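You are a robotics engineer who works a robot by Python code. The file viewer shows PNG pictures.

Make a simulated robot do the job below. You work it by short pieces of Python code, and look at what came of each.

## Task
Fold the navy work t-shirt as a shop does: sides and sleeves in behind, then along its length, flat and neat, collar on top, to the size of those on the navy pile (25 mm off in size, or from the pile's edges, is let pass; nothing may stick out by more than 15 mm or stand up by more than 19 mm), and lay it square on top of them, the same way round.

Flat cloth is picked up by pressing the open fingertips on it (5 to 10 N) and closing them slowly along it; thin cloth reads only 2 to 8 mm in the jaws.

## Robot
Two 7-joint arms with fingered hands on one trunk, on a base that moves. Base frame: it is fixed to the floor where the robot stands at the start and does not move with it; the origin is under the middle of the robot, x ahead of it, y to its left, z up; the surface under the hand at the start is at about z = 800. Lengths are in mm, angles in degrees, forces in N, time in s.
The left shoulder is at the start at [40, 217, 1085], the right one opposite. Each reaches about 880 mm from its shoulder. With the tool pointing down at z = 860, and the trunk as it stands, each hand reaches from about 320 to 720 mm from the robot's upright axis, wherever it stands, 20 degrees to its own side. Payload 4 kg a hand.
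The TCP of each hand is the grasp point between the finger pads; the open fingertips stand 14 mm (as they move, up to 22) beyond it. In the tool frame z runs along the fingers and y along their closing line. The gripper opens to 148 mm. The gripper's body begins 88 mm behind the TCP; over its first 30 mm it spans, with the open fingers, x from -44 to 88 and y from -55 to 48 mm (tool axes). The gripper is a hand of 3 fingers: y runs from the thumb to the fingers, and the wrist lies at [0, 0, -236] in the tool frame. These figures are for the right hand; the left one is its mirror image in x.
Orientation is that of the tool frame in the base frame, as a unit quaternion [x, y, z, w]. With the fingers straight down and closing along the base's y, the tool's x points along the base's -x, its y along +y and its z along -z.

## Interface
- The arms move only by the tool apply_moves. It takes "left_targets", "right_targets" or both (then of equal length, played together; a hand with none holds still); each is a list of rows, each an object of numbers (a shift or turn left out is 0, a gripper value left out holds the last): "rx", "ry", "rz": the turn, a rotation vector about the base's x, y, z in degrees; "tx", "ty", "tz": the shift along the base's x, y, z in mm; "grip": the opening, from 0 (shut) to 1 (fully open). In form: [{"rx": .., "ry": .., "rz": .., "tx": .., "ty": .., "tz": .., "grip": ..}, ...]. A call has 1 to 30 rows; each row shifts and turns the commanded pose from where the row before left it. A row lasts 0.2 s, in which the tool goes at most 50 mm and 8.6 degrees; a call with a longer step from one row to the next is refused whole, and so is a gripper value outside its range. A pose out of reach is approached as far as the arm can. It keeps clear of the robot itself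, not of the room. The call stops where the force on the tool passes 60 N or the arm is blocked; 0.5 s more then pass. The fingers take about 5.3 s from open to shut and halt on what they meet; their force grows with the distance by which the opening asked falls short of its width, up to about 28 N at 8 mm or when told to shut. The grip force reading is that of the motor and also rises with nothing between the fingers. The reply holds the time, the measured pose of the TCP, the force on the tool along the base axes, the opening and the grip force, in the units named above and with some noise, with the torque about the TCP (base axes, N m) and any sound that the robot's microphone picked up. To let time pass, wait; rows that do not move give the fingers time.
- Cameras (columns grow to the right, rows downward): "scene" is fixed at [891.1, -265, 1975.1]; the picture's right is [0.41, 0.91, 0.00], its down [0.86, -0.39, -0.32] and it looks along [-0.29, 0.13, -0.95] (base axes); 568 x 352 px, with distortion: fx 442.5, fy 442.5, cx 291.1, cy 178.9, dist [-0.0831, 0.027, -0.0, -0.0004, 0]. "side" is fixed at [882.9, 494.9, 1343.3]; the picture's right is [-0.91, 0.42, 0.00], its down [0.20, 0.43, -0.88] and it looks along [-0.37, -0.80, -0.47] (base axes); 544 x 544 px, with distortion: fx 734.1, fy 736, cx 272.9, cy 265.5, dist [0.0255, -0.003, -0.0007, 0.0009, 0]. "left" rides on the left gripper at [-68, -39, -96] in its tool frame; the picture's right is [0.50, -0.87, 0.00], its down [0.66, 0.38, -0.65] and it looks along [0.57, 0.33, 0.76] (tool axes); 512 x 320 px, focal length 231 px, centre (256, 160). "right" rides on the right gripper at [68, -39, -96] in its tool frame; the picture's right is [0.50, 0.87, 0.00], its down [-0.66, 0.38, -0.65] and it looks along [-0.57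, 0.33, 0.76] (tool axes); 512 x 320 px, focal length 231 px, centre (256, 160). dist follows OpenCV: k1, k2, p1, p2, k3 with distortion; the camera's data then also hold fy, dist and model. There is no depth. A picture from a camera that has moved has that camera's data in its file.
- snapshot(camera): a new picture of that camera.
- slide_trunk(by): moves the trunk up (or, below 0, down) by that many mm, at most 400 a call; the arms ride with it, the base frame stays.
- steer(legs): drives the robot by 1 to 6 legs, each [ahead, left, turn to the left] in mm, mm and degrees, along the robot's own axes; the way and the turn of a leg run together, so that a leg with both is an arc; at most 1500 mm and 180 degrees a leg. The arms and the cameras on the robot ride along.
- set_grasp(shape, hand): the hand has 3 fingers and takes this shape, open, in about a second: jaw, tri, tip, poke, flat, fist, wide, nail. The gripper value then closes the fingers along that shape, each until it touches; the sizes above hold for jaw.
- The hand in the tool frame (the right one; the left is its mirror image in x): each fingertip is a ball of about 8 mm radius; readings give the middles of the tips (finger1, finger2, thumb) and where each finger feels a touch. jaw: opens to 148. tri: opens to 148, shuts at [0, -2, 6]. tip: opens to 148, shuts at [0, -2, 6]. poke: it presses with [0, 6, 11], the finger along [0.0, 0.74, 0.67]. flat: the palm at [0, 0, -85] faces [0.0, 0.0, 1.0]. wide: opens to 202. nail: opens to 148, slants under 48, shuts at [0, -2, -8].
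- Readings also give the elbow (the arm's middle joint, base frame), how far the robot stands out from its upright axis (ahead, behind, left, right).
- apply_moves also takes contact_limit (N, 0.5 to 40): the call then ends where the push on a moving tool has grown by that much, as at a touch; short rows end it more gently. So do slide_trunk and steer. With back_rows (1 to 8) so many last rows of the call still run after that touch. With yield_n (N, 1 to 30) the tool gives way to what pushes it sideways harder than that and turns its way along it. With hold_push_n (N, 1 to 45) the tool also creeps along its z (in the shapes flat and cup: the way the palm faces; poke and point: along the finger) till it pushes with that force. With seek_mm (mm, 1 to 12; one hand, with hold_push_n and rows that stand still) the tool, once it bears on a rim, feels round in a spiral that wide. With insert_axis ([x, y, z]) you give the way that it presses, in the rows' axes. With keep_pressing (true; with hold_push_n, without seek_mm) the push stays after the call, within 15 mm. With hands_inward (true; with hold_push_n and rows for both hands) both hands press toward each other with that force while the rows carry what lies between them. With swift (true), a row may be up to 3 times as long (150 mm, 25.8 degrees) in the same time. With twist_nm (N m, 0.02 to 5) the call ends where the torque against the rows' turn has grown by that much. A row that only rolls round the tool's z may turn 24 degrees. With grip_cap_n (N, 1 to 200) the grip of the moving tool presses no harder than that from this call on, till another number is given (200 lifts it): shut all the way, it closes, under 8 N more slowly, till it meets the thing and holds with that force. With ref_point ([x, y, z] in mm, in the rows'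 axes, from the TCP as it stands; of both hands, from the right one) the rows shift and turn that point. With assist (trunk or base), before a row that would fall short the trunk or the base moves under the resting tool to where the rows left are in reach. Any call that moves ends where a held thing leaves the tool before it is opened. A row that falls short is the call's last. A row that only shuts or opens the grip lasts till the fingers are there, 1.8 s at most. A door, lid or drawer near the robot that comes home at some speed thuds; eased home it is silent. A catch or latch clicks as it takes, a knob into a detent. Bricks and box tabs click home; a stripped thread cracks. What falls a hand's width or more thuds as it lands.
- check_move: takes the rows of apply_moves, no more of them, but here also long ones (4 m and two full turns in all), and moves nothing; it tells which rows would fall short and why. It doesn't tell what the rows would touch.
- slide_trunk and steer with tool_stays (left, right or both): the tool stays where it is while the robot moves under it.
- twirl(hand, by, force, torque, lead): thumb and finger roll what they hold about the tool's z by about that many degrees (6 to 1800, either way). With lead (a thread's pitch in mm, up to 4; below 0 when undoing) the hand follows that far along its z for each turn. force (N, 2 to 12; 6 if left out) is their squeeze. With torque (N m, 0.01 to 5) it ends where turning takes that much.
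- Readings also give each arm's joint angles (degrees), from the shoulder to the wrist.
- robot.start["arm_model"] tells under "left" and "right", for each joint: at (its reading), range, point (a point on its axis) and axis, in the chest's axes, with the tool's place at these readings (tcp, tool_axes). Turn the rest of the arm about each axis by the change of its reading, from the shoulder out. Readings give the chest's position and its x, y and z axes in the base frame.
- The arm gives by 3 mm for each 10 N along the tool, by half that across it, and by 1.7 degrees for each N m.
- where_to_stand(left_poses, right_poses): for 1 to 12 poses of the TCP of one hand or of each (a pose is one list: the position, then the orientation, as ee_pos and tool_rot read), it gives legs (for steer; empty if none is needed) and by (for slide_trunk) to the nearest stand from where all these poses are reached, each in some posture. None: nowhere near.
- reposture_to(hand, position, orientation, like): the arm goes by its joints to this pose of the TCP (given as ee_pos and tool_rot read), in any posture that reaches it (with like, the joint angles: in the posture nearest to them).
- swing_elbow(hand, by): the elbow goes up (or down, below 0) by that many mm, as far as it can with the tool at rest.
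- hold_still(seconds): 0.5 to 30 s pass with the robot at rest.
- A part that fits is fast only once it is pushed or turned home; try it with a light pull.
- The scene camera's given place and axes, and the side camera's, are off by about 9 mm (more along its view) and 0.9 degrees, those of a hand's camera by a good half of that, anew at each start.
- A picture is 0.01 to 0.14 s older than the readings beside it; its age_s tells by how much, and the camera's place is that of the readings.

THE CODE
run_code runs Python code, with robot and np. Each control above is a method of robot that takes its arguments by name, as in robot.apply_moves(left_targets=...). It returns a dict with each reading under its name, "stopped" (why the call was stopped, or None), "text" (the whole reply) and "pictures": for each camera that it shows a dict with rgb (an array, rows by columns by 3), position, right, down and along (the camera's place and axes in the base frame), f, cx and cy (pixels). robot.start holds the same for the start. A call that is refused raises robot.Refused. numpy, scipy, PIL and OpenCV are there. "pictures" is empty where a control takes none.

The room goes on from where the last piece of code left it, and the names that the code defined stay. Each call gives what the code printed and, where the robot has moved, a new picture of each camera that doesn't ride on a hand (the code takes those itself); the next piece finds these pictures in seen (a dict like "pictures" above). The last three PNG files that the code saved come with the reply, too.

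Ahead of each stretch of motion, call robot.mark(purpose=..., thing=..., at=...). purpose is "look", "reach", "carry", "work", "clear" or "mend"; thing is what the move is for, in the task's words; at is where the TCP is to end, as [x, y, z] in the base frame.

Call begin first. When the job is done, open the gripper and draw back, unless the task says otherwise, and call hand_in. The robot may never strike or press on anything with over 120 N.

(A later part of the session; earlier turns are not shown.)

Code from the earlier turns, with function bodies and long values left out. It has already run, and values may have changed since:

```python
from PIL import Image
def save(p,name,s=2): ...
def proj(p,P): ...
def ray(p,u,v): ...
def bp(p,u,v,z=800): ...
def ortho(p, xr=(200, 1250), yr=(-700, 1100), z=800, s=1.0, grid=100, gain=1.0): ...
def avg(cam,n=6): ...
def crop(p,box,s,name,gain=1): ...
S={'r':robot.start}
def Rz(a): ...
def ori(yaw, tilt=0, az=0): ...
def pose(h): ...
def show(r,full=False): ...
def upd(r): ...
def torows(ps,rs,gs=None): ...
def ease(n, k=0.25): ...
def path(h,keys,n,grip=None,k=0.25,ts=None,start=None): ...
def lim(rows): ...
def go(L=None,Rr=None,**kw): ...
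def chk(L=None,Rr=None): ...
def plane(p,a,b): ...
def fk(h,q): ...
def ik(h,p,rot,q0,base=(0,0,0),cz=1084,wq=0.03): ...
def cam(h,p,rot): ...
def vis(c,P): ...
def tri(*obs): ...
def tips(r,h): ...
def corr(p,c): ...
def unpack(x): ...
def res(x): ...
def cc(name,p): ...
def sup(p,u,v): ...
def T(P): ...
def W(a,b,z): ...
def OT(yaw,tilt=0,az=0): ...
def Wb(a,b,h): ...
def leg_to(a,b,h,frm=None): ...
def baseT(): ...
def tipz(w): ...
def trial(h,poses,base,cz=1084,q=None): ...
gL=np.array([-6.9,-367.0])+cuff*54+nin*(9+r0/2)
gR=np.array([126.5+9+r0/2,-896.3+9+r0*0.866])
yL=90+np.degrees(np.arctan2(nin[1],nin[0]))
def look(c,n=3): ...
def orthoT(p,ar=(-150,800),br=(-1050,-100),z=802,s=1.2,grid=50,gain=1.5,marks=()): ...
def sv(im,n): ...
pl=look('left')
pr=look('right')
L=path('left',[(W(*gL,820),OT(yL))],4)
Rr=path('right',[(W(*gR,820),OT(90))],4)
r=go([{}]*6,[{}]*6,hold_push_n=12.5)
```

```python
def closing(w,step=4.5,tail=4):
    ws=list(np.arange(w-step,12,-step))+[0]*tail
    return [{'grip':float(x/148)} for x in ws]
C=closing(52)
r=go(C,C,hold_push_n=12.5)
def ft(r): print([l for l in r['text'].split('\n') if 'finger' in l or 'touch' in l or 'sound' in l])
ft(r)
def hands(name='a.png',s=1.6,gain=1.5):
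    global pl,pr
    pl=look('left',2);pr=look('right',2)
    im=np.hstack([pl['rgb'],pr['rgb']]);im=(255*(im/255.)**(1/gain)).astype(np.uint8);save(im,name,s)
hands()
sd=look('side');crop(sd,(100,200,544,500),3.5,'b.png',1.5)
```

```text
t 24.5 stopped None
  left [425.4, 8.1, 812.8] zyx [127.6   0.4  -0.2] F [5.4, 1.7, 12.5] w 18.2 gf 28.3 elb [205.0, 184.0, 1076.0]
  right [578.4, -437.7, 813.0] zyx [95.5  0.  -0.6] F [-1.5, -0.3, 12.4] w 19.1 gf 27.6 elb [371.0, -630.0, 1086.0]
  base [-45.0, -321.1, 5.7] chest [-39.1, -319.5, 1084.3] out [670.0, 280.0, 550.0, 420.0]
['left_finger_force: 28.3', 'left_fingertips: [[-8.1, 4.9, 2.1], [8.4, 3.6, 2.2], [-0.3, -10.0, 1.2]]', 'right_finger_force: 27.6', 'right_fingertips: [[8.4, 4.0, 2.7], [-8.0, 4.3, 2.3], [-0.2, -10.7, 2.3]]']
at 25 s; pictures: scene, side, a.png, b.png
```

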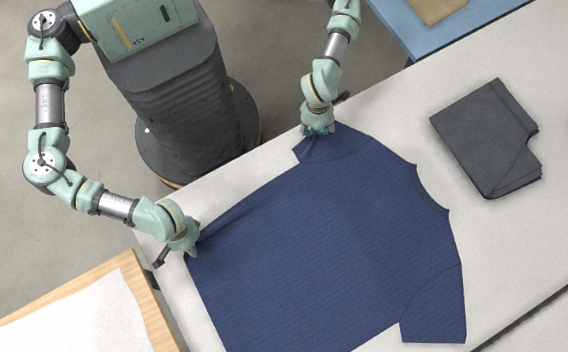

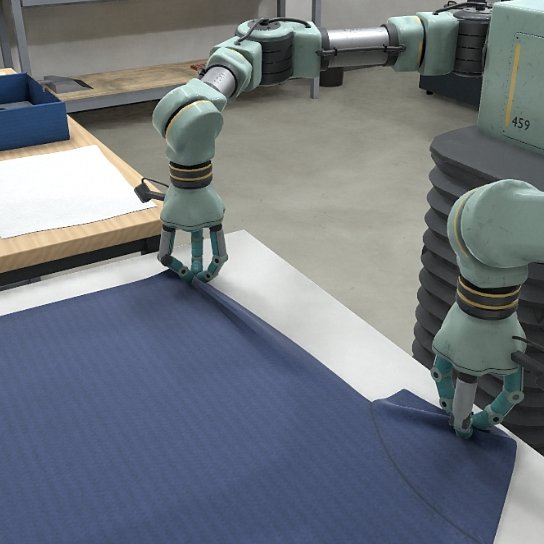

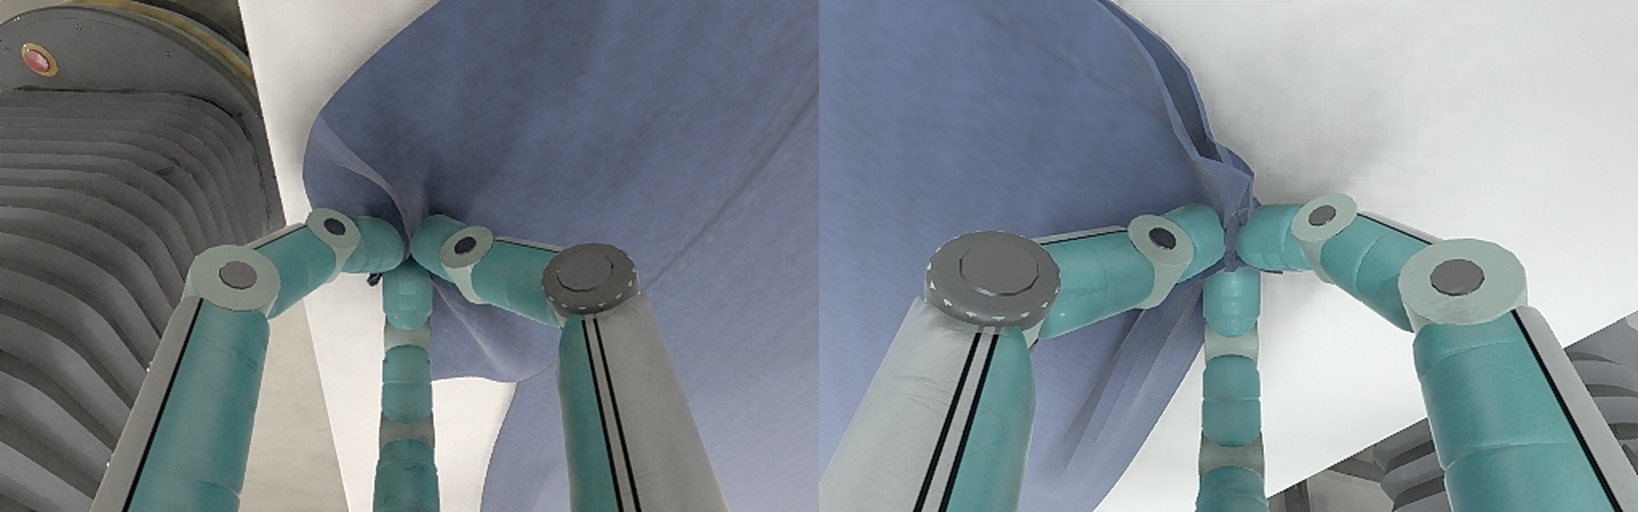

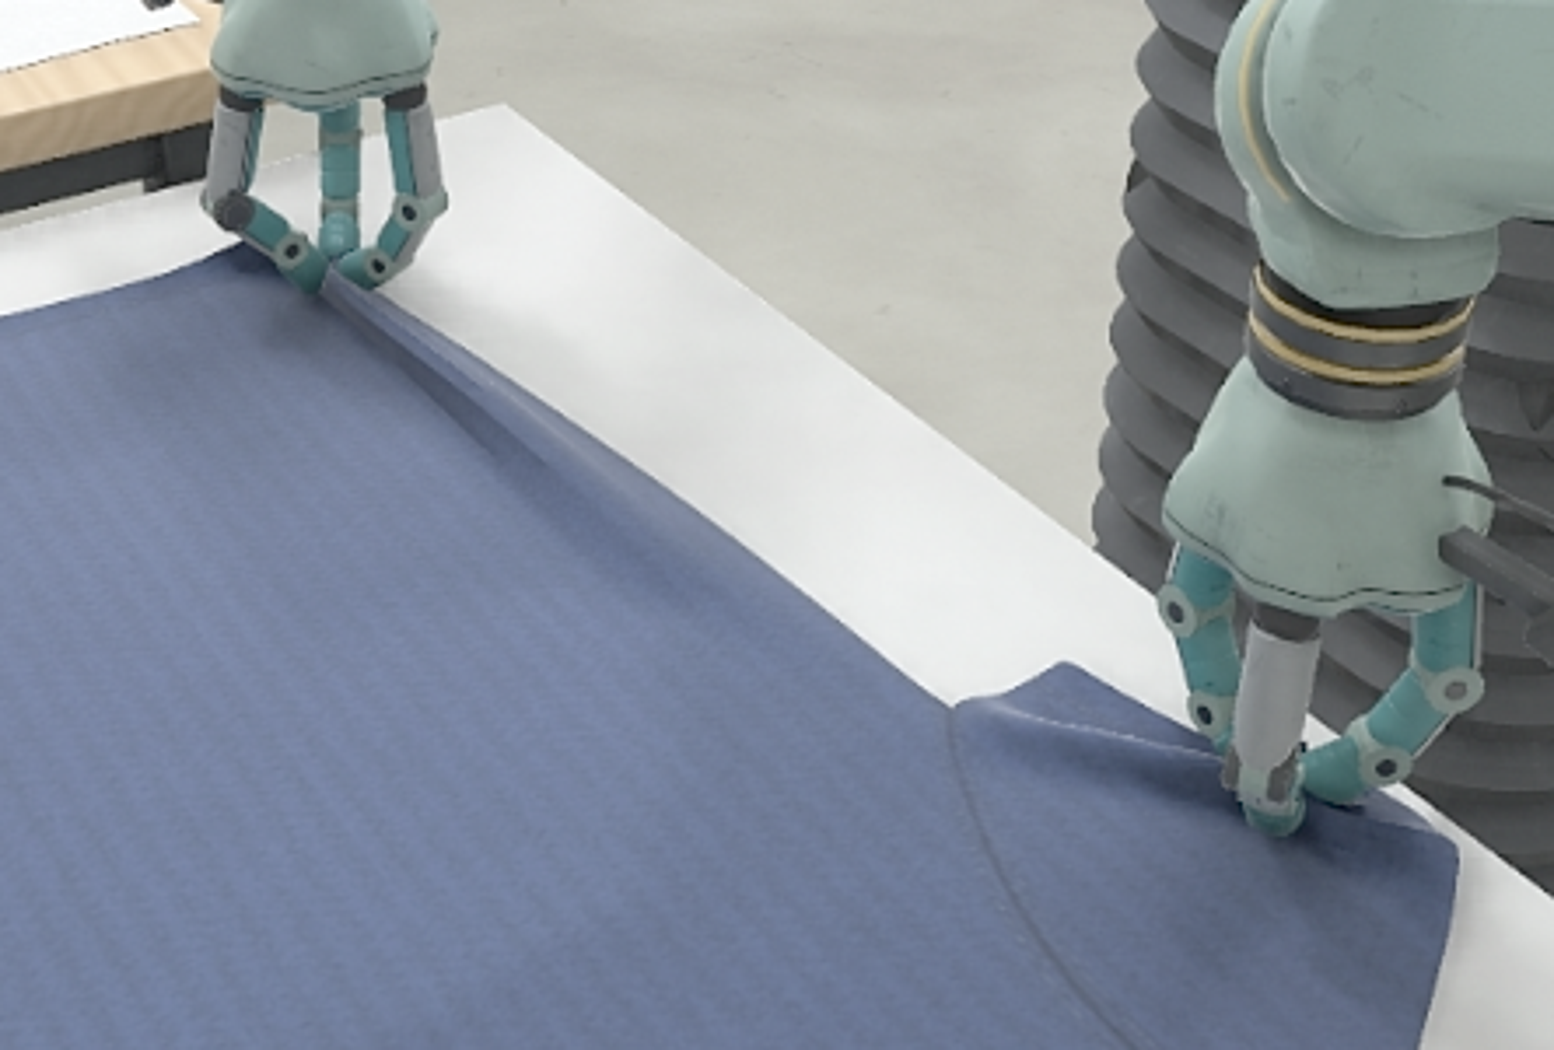

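```python
sc=look('scene');sv(orthoT(sc,s=1.0),'a.png')
def PT(h): return T(pose(h)[0])
print(PT('left'),PT('right'))
robot.mark(purpose='work',thing='navy work t-shirt (draw it nearer, fold the near side in)',at=[float(v) for v in W(-140,-399,850)])
L=path('left',[(W(gL[0]-15,gL[1],835),None),(W(gL[0]-150,gL[1],850),OT(yL,8,180))],14)
Rr=path('right',[(W(gR[0]-15,gR[1],832),None),(W(gR[0]-150,gR[1],840),OT(90,8,180))],14)
r=chk(L,Rr)
r=go(L,Rr);ft(r)
sc=look('scene');sv(orthoT(sc,(-250,700),s=1.0),'b.png')
hands('c.png')
```

```text
[  43.77096642 -399.03634561  812.8       ] [ 152.75751488 -857.58685783  813.        ]
every row is in reach
left fingertips at the last pose, as now bent (base frame): [[267.0, -3.0, 846.0], [277.0, -15.0, 844.0], [284.0, 0.0, 843.0]]
right fingertips at the last pose, as now bent (base frame): [[425.0, -461.0, 834.0], [424.0, -445.0, 834.0], [439.0, -452.0, 832.0]]
t 27.8 stopped None
  left [275.6, -6.2, 846.3] zyx [127.5  -4.6   7.1] F [6.2, 0.9, 4.8] w 17.2 gf 28.0 elb [144.0, 224.0, 1088.0]
  right [428.9, -453.1, 835.7] zyx [95.4  0.   8.4] F [-1.9, -0.5, 3.8] w 18.2 gf 28.0 elb [342.0, -703.0, 1099.0]
  base [-45.0, -321.2, 5.7] chest [-38.5, -319.5, 1084.2] out [540.0, 280.0, 590.0, 490.0]
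['left_finger_force: 28.0', 'left_fingertips: [[-7.7, 4.1, 2.3], [8.4, 3.6, 2.2], [-0.6, -10.5, 2.9]]', 'right_finger_force: 28.0', 'right_fingertips: [[8.4, 4.0, 2.7], [-8.0, 4.3, 2.3], [-0.7, -9.6, 2.3]]']
at 29 s; pictures: scene, side, a.png, b.png, c.png
```

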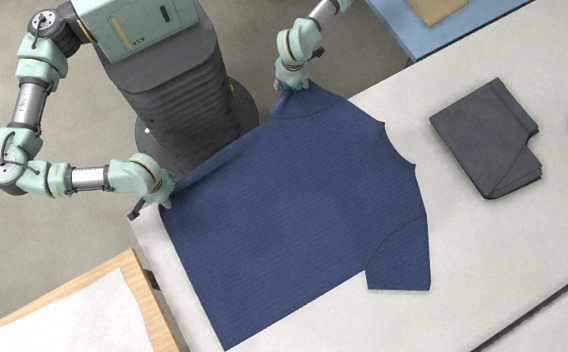

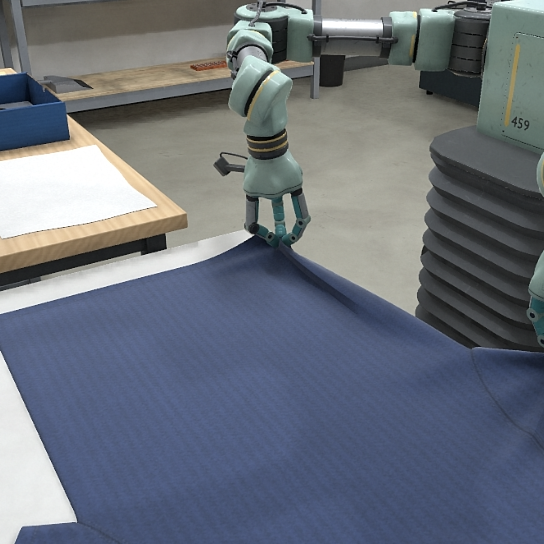

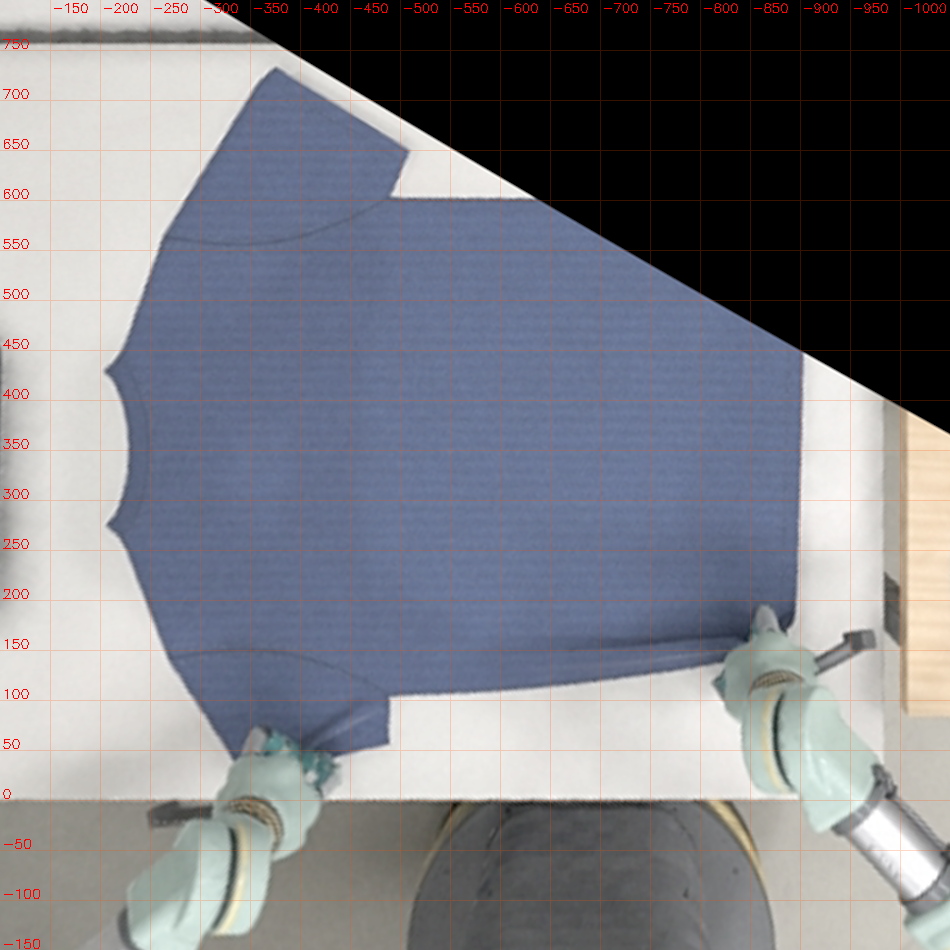

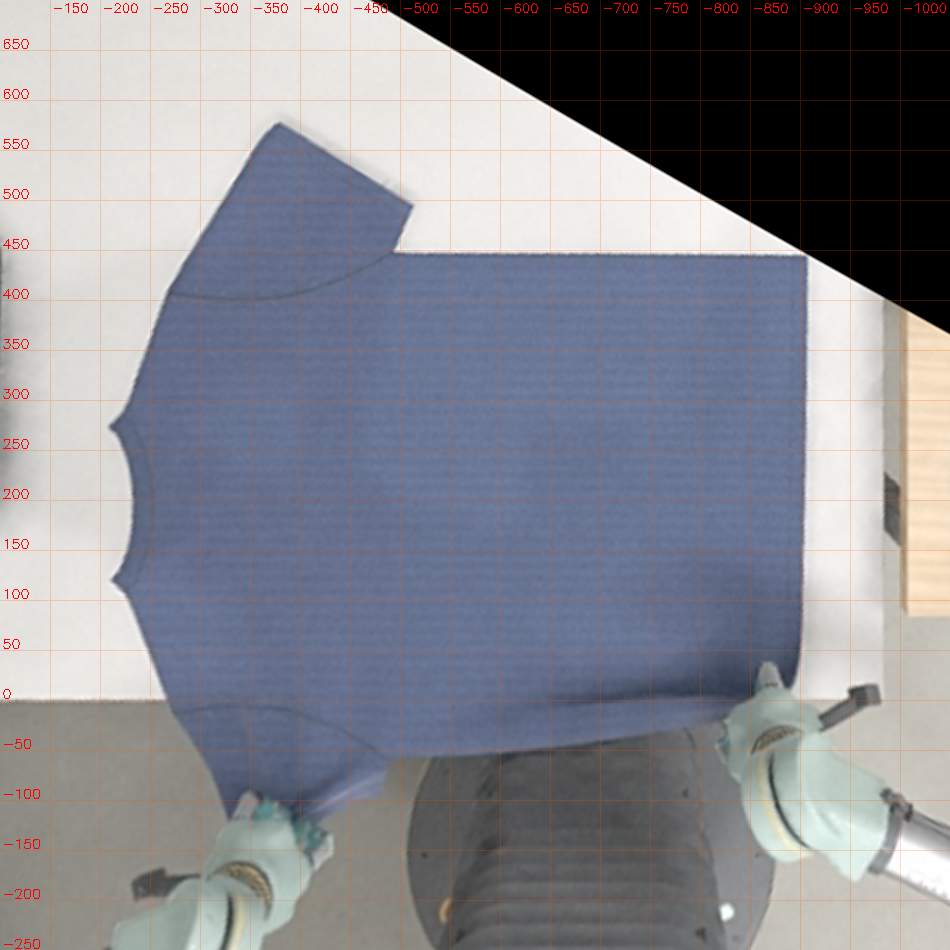

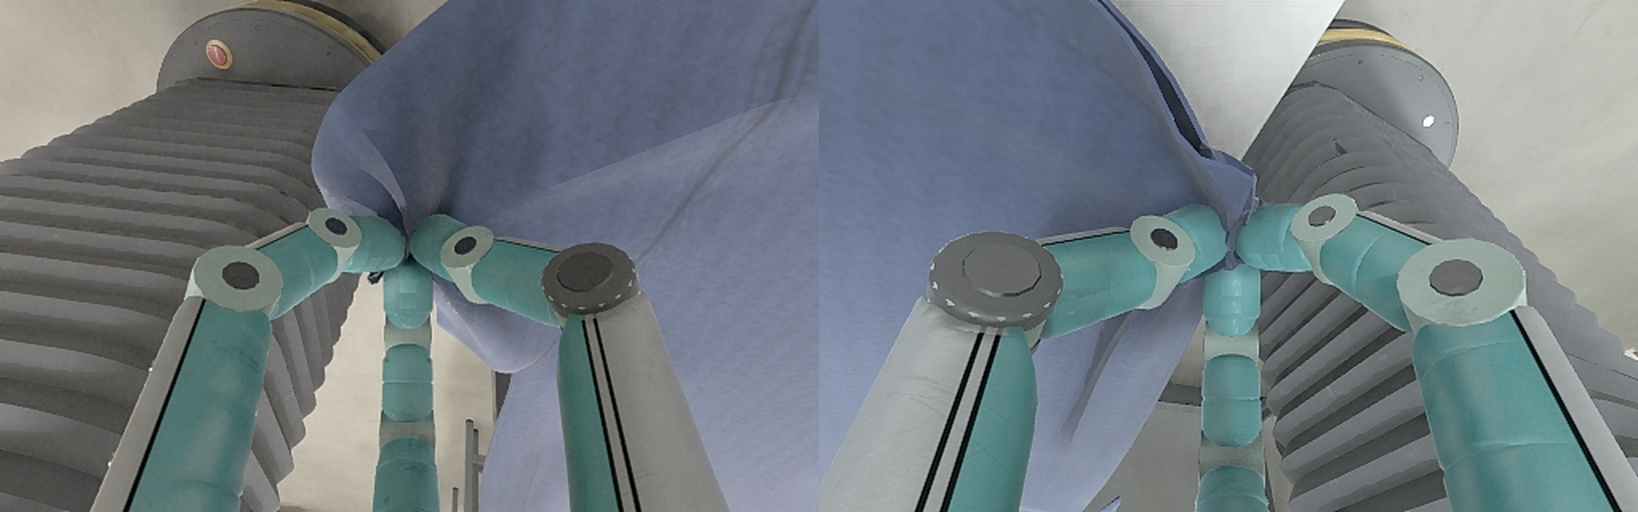

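```python
print(PT('left'),PT('right'))
L1=path('left',[(W(-143,-398,848),OT(yL,10,180))],4,k=0.3)
R1=path('right',[(W(-34,-859,836),OT(90,8,180))],4,k=0.3)
ts=[0,0.36,0.7,1]
L2=path('left',[(W(-85,-398,915),OT(yL,12,180)),(W(10,-397,950),OT(yL,14,180)),(W(105,-397,922),OT(yL,16,180))],14,ts=ts,start=(W(-143,-398,848),OT(yL,10,180)))
R2=path('right',[(W(-12,-859,848),OT(90,12,180)),(W(20,-860,856),OT(90,20,180)),(W(52,-860,850),OT(90,28,180))],14,ts=ts,start=(W(-34,-859,836),OT(90,8,180)))
r=chk(L1+L2,R1+R2)
if 'fall short' not in r['text']:
    r=go(L1+L2,R1+R2);ft(r)
    sc=look('scene');sv(orthoT(sc,(-250,700),s=1.0),'a.png')
    sd=look('side');crop(sd,(100,150,544,544),3,'b.png',1.5)
    hands('c.png')
```

```text
[-106.70970097 -398.72211316  846.3       ] [   2.46861182 -858.39655885  835.7       ]
every row is in reach
left fingertips at the last pose, as now bent (base frame): [[478.0, 20.0, 922.0], [488.0, 7.0, 920.0], [494.0, 22.0, 917.0]]
right fingertips at the last pose, as now bent (base frame): [[474.0, -458.0, 850.0], [473.0, -442.0, 850.0], [486.0, -449.0, 843.0]]
t 36.2 stopped None
  left [486.9, 15.7, 921.9] zyx [126.3  -8.2  13.4] F [5.9, 0.7, 4.7] w 17.2 gf 27.7 elb [275.0, 98.0, 1152.0]
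  right [478.4, -449.8, 850.6] zyx [95.7  0.1 27.5] F [-2.3, 0.1, 3.2] w 18.2 gf 27.7 elb [373.0, -619.0, 1114.0]
  base [-45.0, -321.2, 5.7] chest [-37.2, -319.6, 1084.2] out [680.0, 280.0, 460.0, 420.0]
['left_finger_force: 27.7', 'left_fingertips: [[-8.0, 4.4, 3.0], [8.4, 3.6, 2.2], [0.4, -9.7, 2.8]]', 'right_finger_force: 27.7', 'right_fingertips: [[8.4, 4.0, 2.7], [-8.0, 4.3, 2.3], [-0.7, -9.6, 2.3]]']
at 36 s; pictures: scene, side, a.png, b.png, c.png
```

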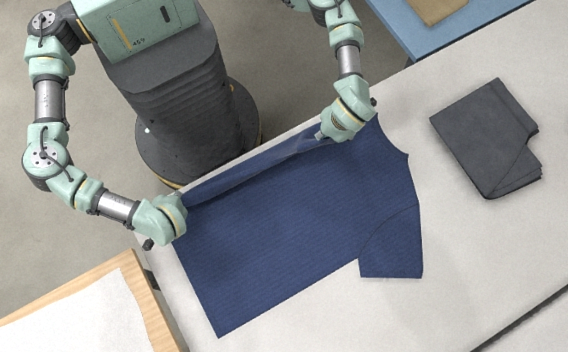

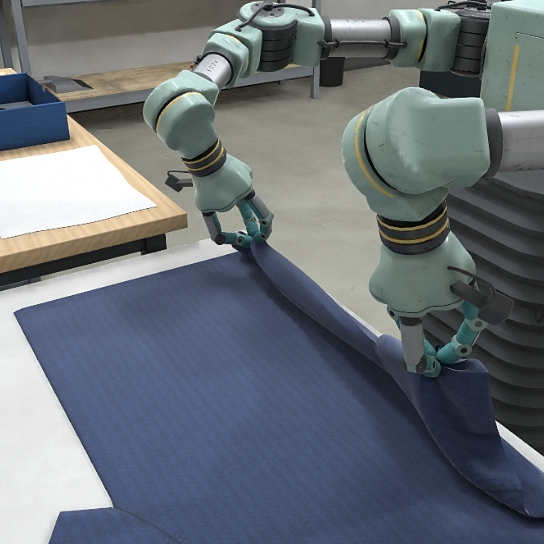

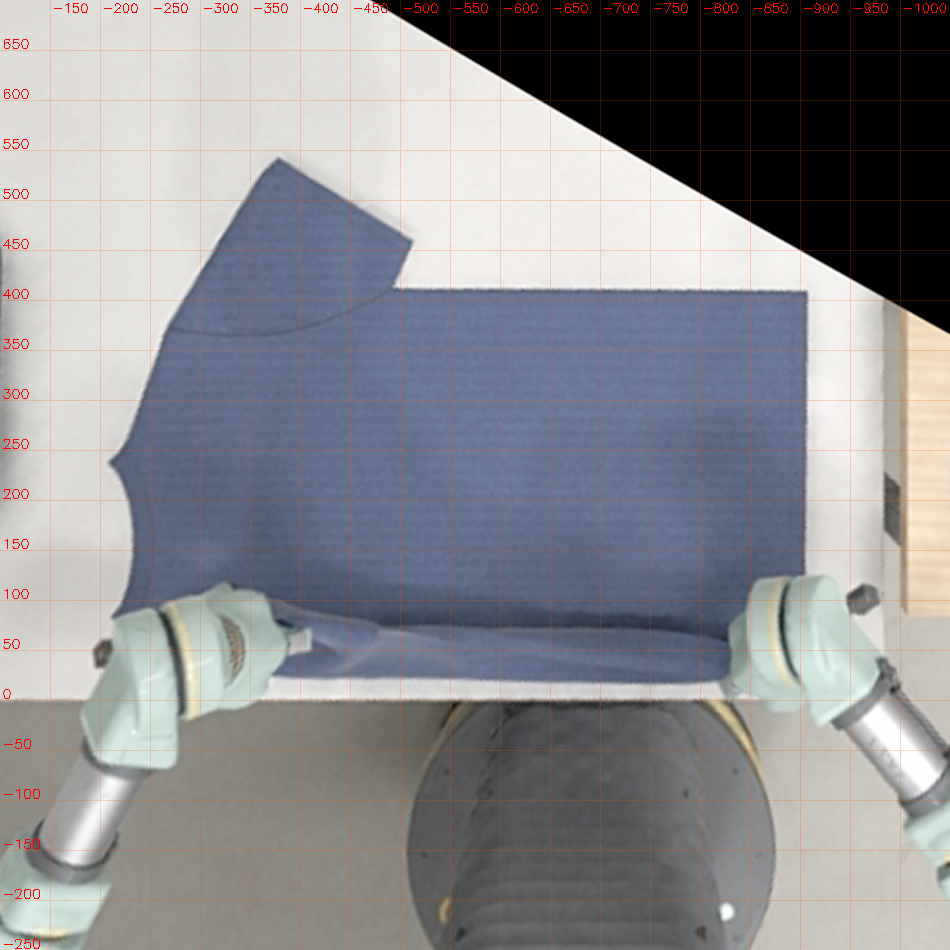

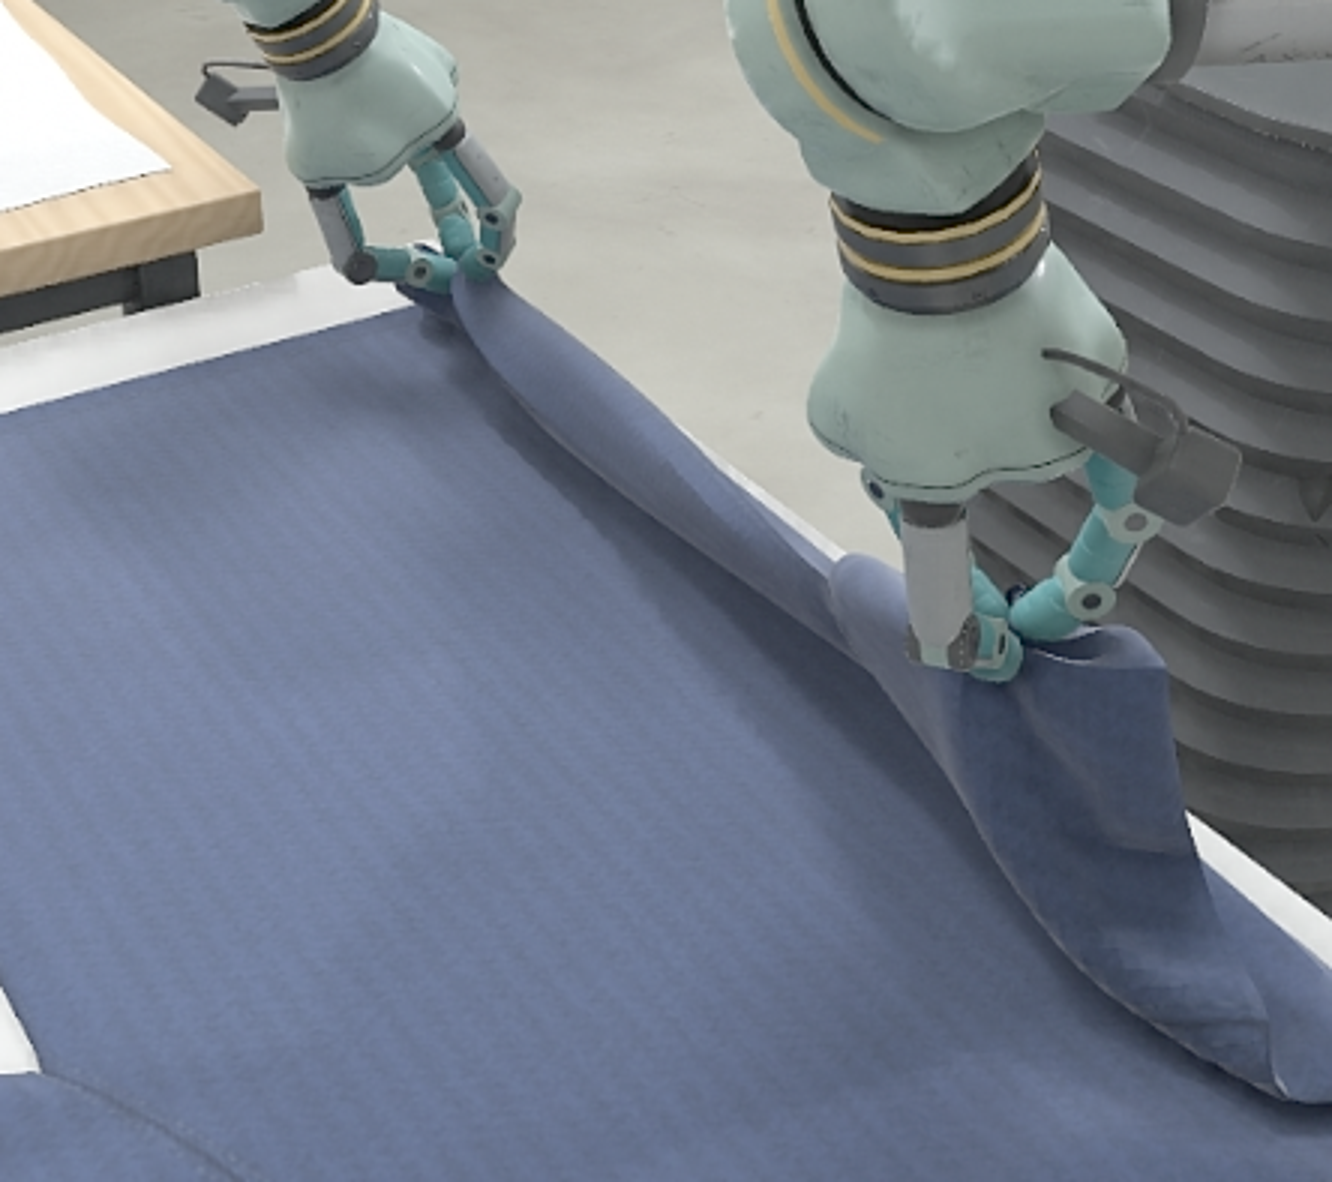

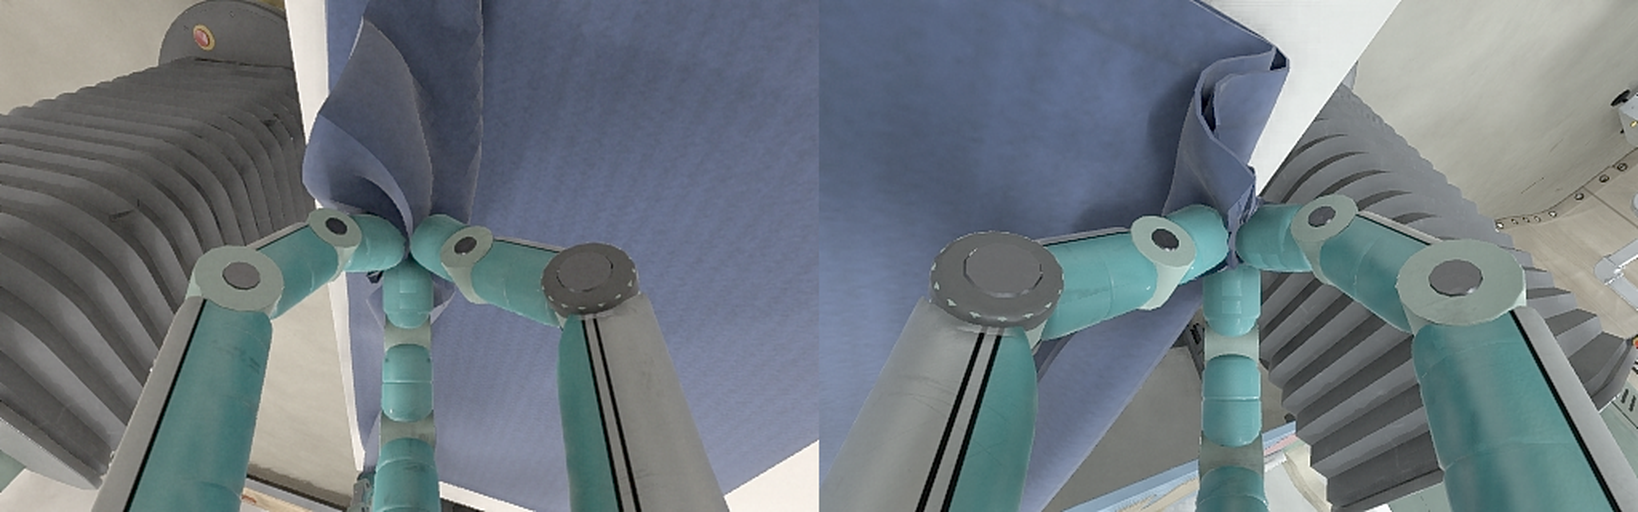

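```python
sc=look('scene',8);sd=look('side',6);pl=look('left',4);pr=look('right',4)
def enh(p,box,s,name=None,lo=15,hi=135):
    a=p['rgb'].astype(float);a=np.clip((a-lo)/(hi-lo),0,1)**0.8*255
    im=Image.fromarray(a.astype(np.uint8)).crop(box);im=im.resize((int(im.width*s),int(im.height*s)),Image.BICUBIC)
    if name: im.save(name)
    return np.array(im)
enh(sc,(150,90,400,250),6,'a.png')
enh(sd,(220,210,544,544),4,'b.png')
sv(np.hstack([enh(pl,(150,0,380,320),3.3,hi=150),enh(pr,(100,0,330,320),3.3,lo=30,hi=190)]),'c.png')
```

```text
at 36 s; pictures: a.png, b.png, c.png
```

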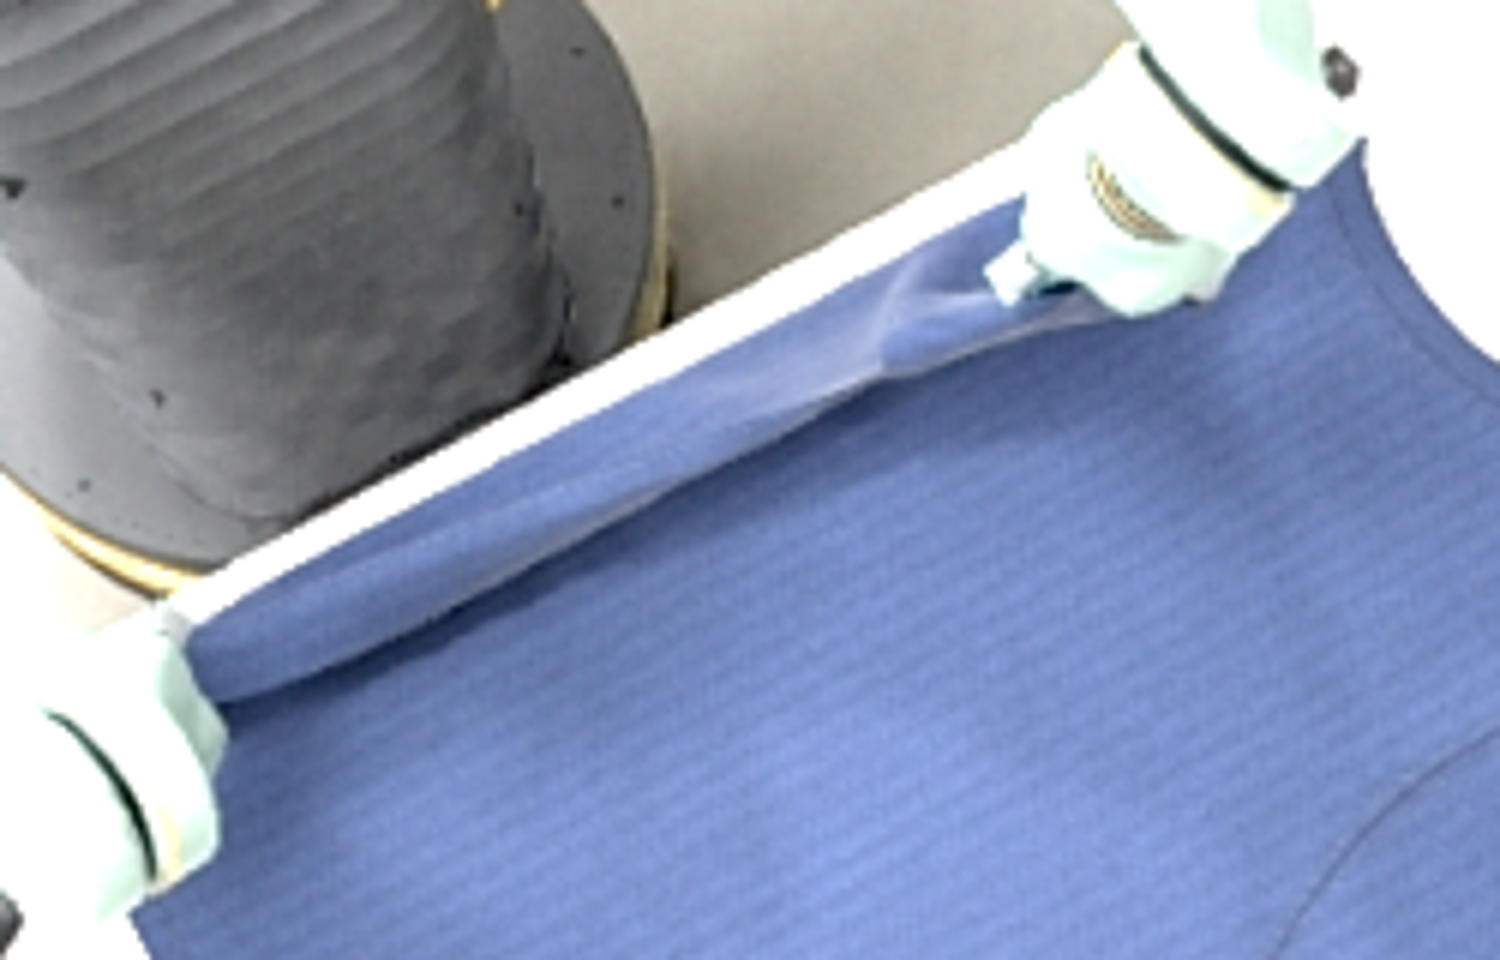

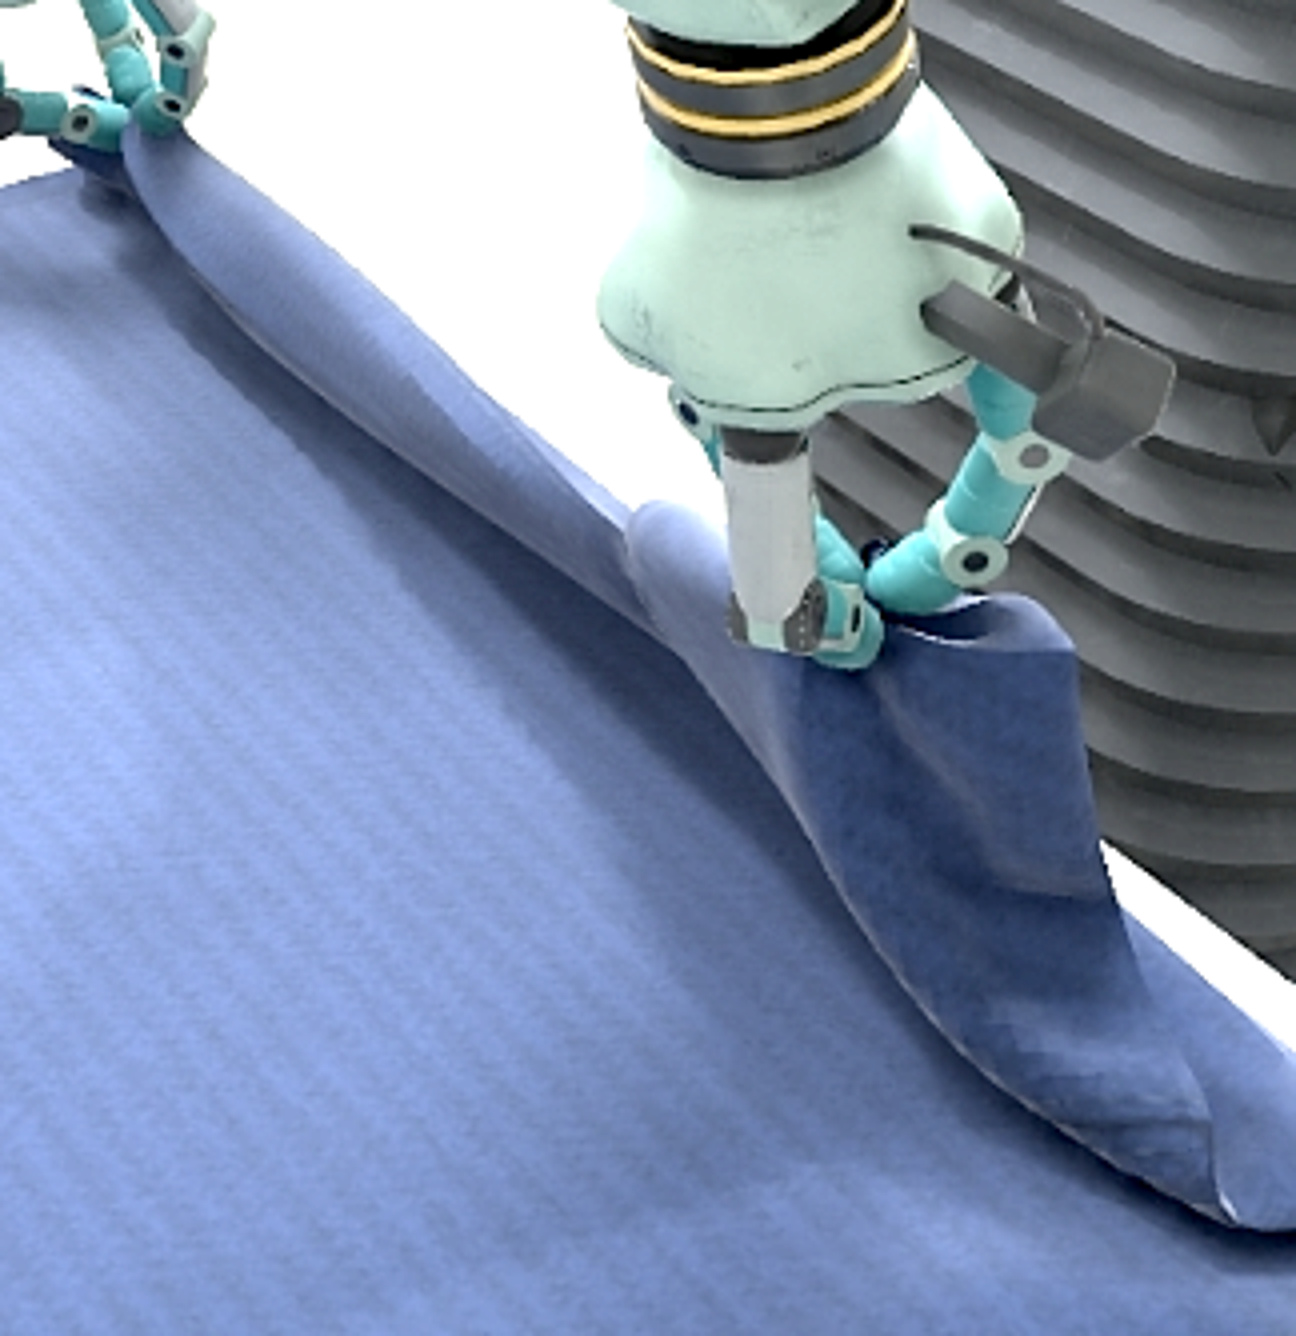

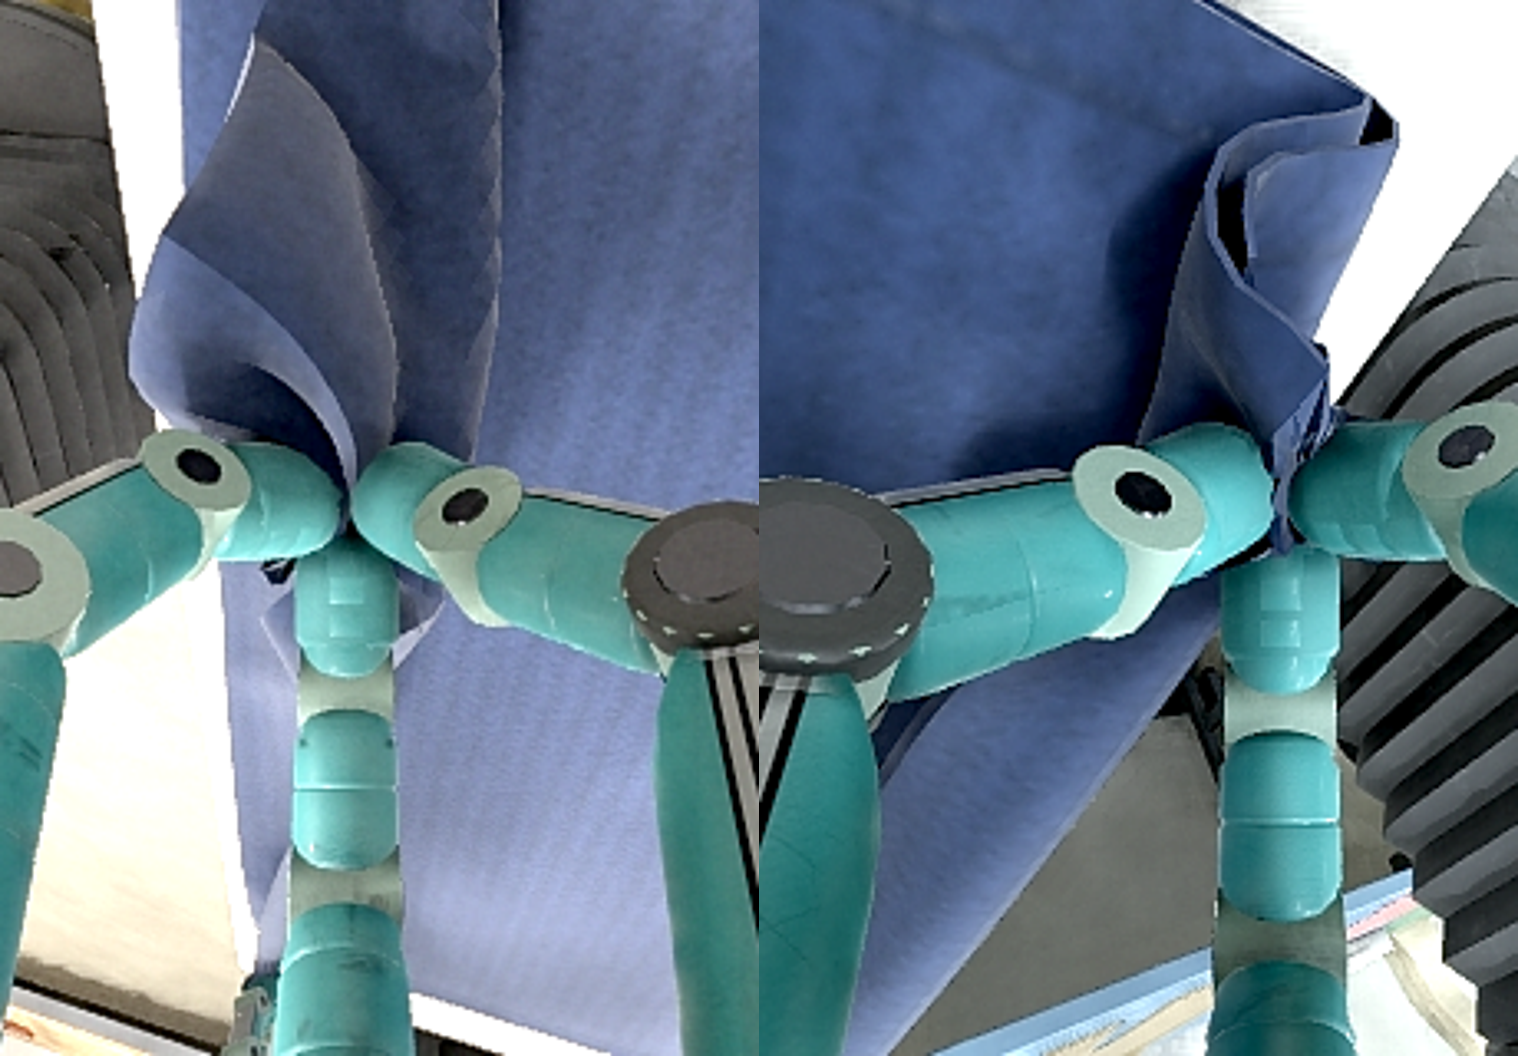

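```python
robot.mark(purpose='work',thing='navy work t-shirt (fold the near side in)',at=[float(v) for v in W(200,-397,840)])
r=upd(robot.steer(legs=[leg_to(-257,-655,-10)],tool_stays='both'));show(r);print(baseT(),PT('left'),PT('right'))
L=path('left',[(W(180,-396,880),OT(yL-10,42,180))],8)
Rr=path('right',[(W(92,-864,846),OT(90,45,180))],8)
r=chk(L,Rr)
if 'fall short' not in r['text'] and S['r']['stopped'] is None:
    r=go(L,Rr)
def views(ar=(-100,600),br=(-1000,-150),box=(100,150,544,544)):
    global sc,sd,pl,pr
    sc=look('scene',6);sd=look('side',4);pl=look('left',2);pr=look('right',2)
    q=dict(sc);q['rgb']=(np.clip((sc['rgb']-15.)/150,0,1)**0.8*255).astype(np.uint8)
    sv(orthoT(q,ar,br,s=1.5,gain=1),'a.png')
    enh(sd,box,3,'b.png',hi=160)
    sv(np.hstack([enh(pl,(0,0,512,320),1.7,hi=170),enh(pr,(0,0,512,320),1.7,lo=30,hi=210)]),'c.png')
views()
```

```text
t 41.2 stopped None
  left [486.2, 15.7, 922.3] zyx [126.4  -8.1  13.7] F [7.1, -0.6, 5.0] w 17.2 gf 28.0 elb [392.0, 253.0, 1118.0]
  right [478.2, -450.2, 850.6] zyx [95.5  0.2 28.1] F [-1.3, 1.2, 3.6] w 18.2 gf 27.9 elb [482.0, -698.0, 1094.0]
  base [153.1, -277.7, -4.4] chest [157.4, -275.3, 1084.2] out [500.0, 280.0, 610.0, 460.0]
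[-255. -657.  -10.] [ 105.02163586 -397.37637788  922.3       ] [  51.81722746 -860.29764648  850.6       ]
every row is in reach
left fingertips at the last pose, as now bent (base frame): [[554.0, 29.0, 882.0], [560.0, 15.0, 879.0], [566.0, 28.0, 872.0]]
right fingertips at the last pose, as now bent (base frame): [[515.0, -459.0, 847.0], [514.0, -443.0, 847.0], [525.0, -450.0, 837.0]]
t 43.4 stopped None
  left [560.6, 24.1, 879.8] zyx [112.1 -14.3  39.7] F [8.1, -1.2, 3.6] w 17.2 gf 28.1 elb [479.0, 183.0, 1113.0]
  right [518.3, -450.2, 846.1] zyx [95.6 -0.1 44.8] F [-1.6, 1.6, 2.1] w 18.2 gf 28.2 elb [511.0, -645.0, 1094.0]
  base [153.0, -277.6, -4.4] chest [158.6, -275.4, 1084.2] out [600.0, 280.0, 560.0, 420.0]
at 44 s; pictures: scene, side, a.png, b.png, c.png
```

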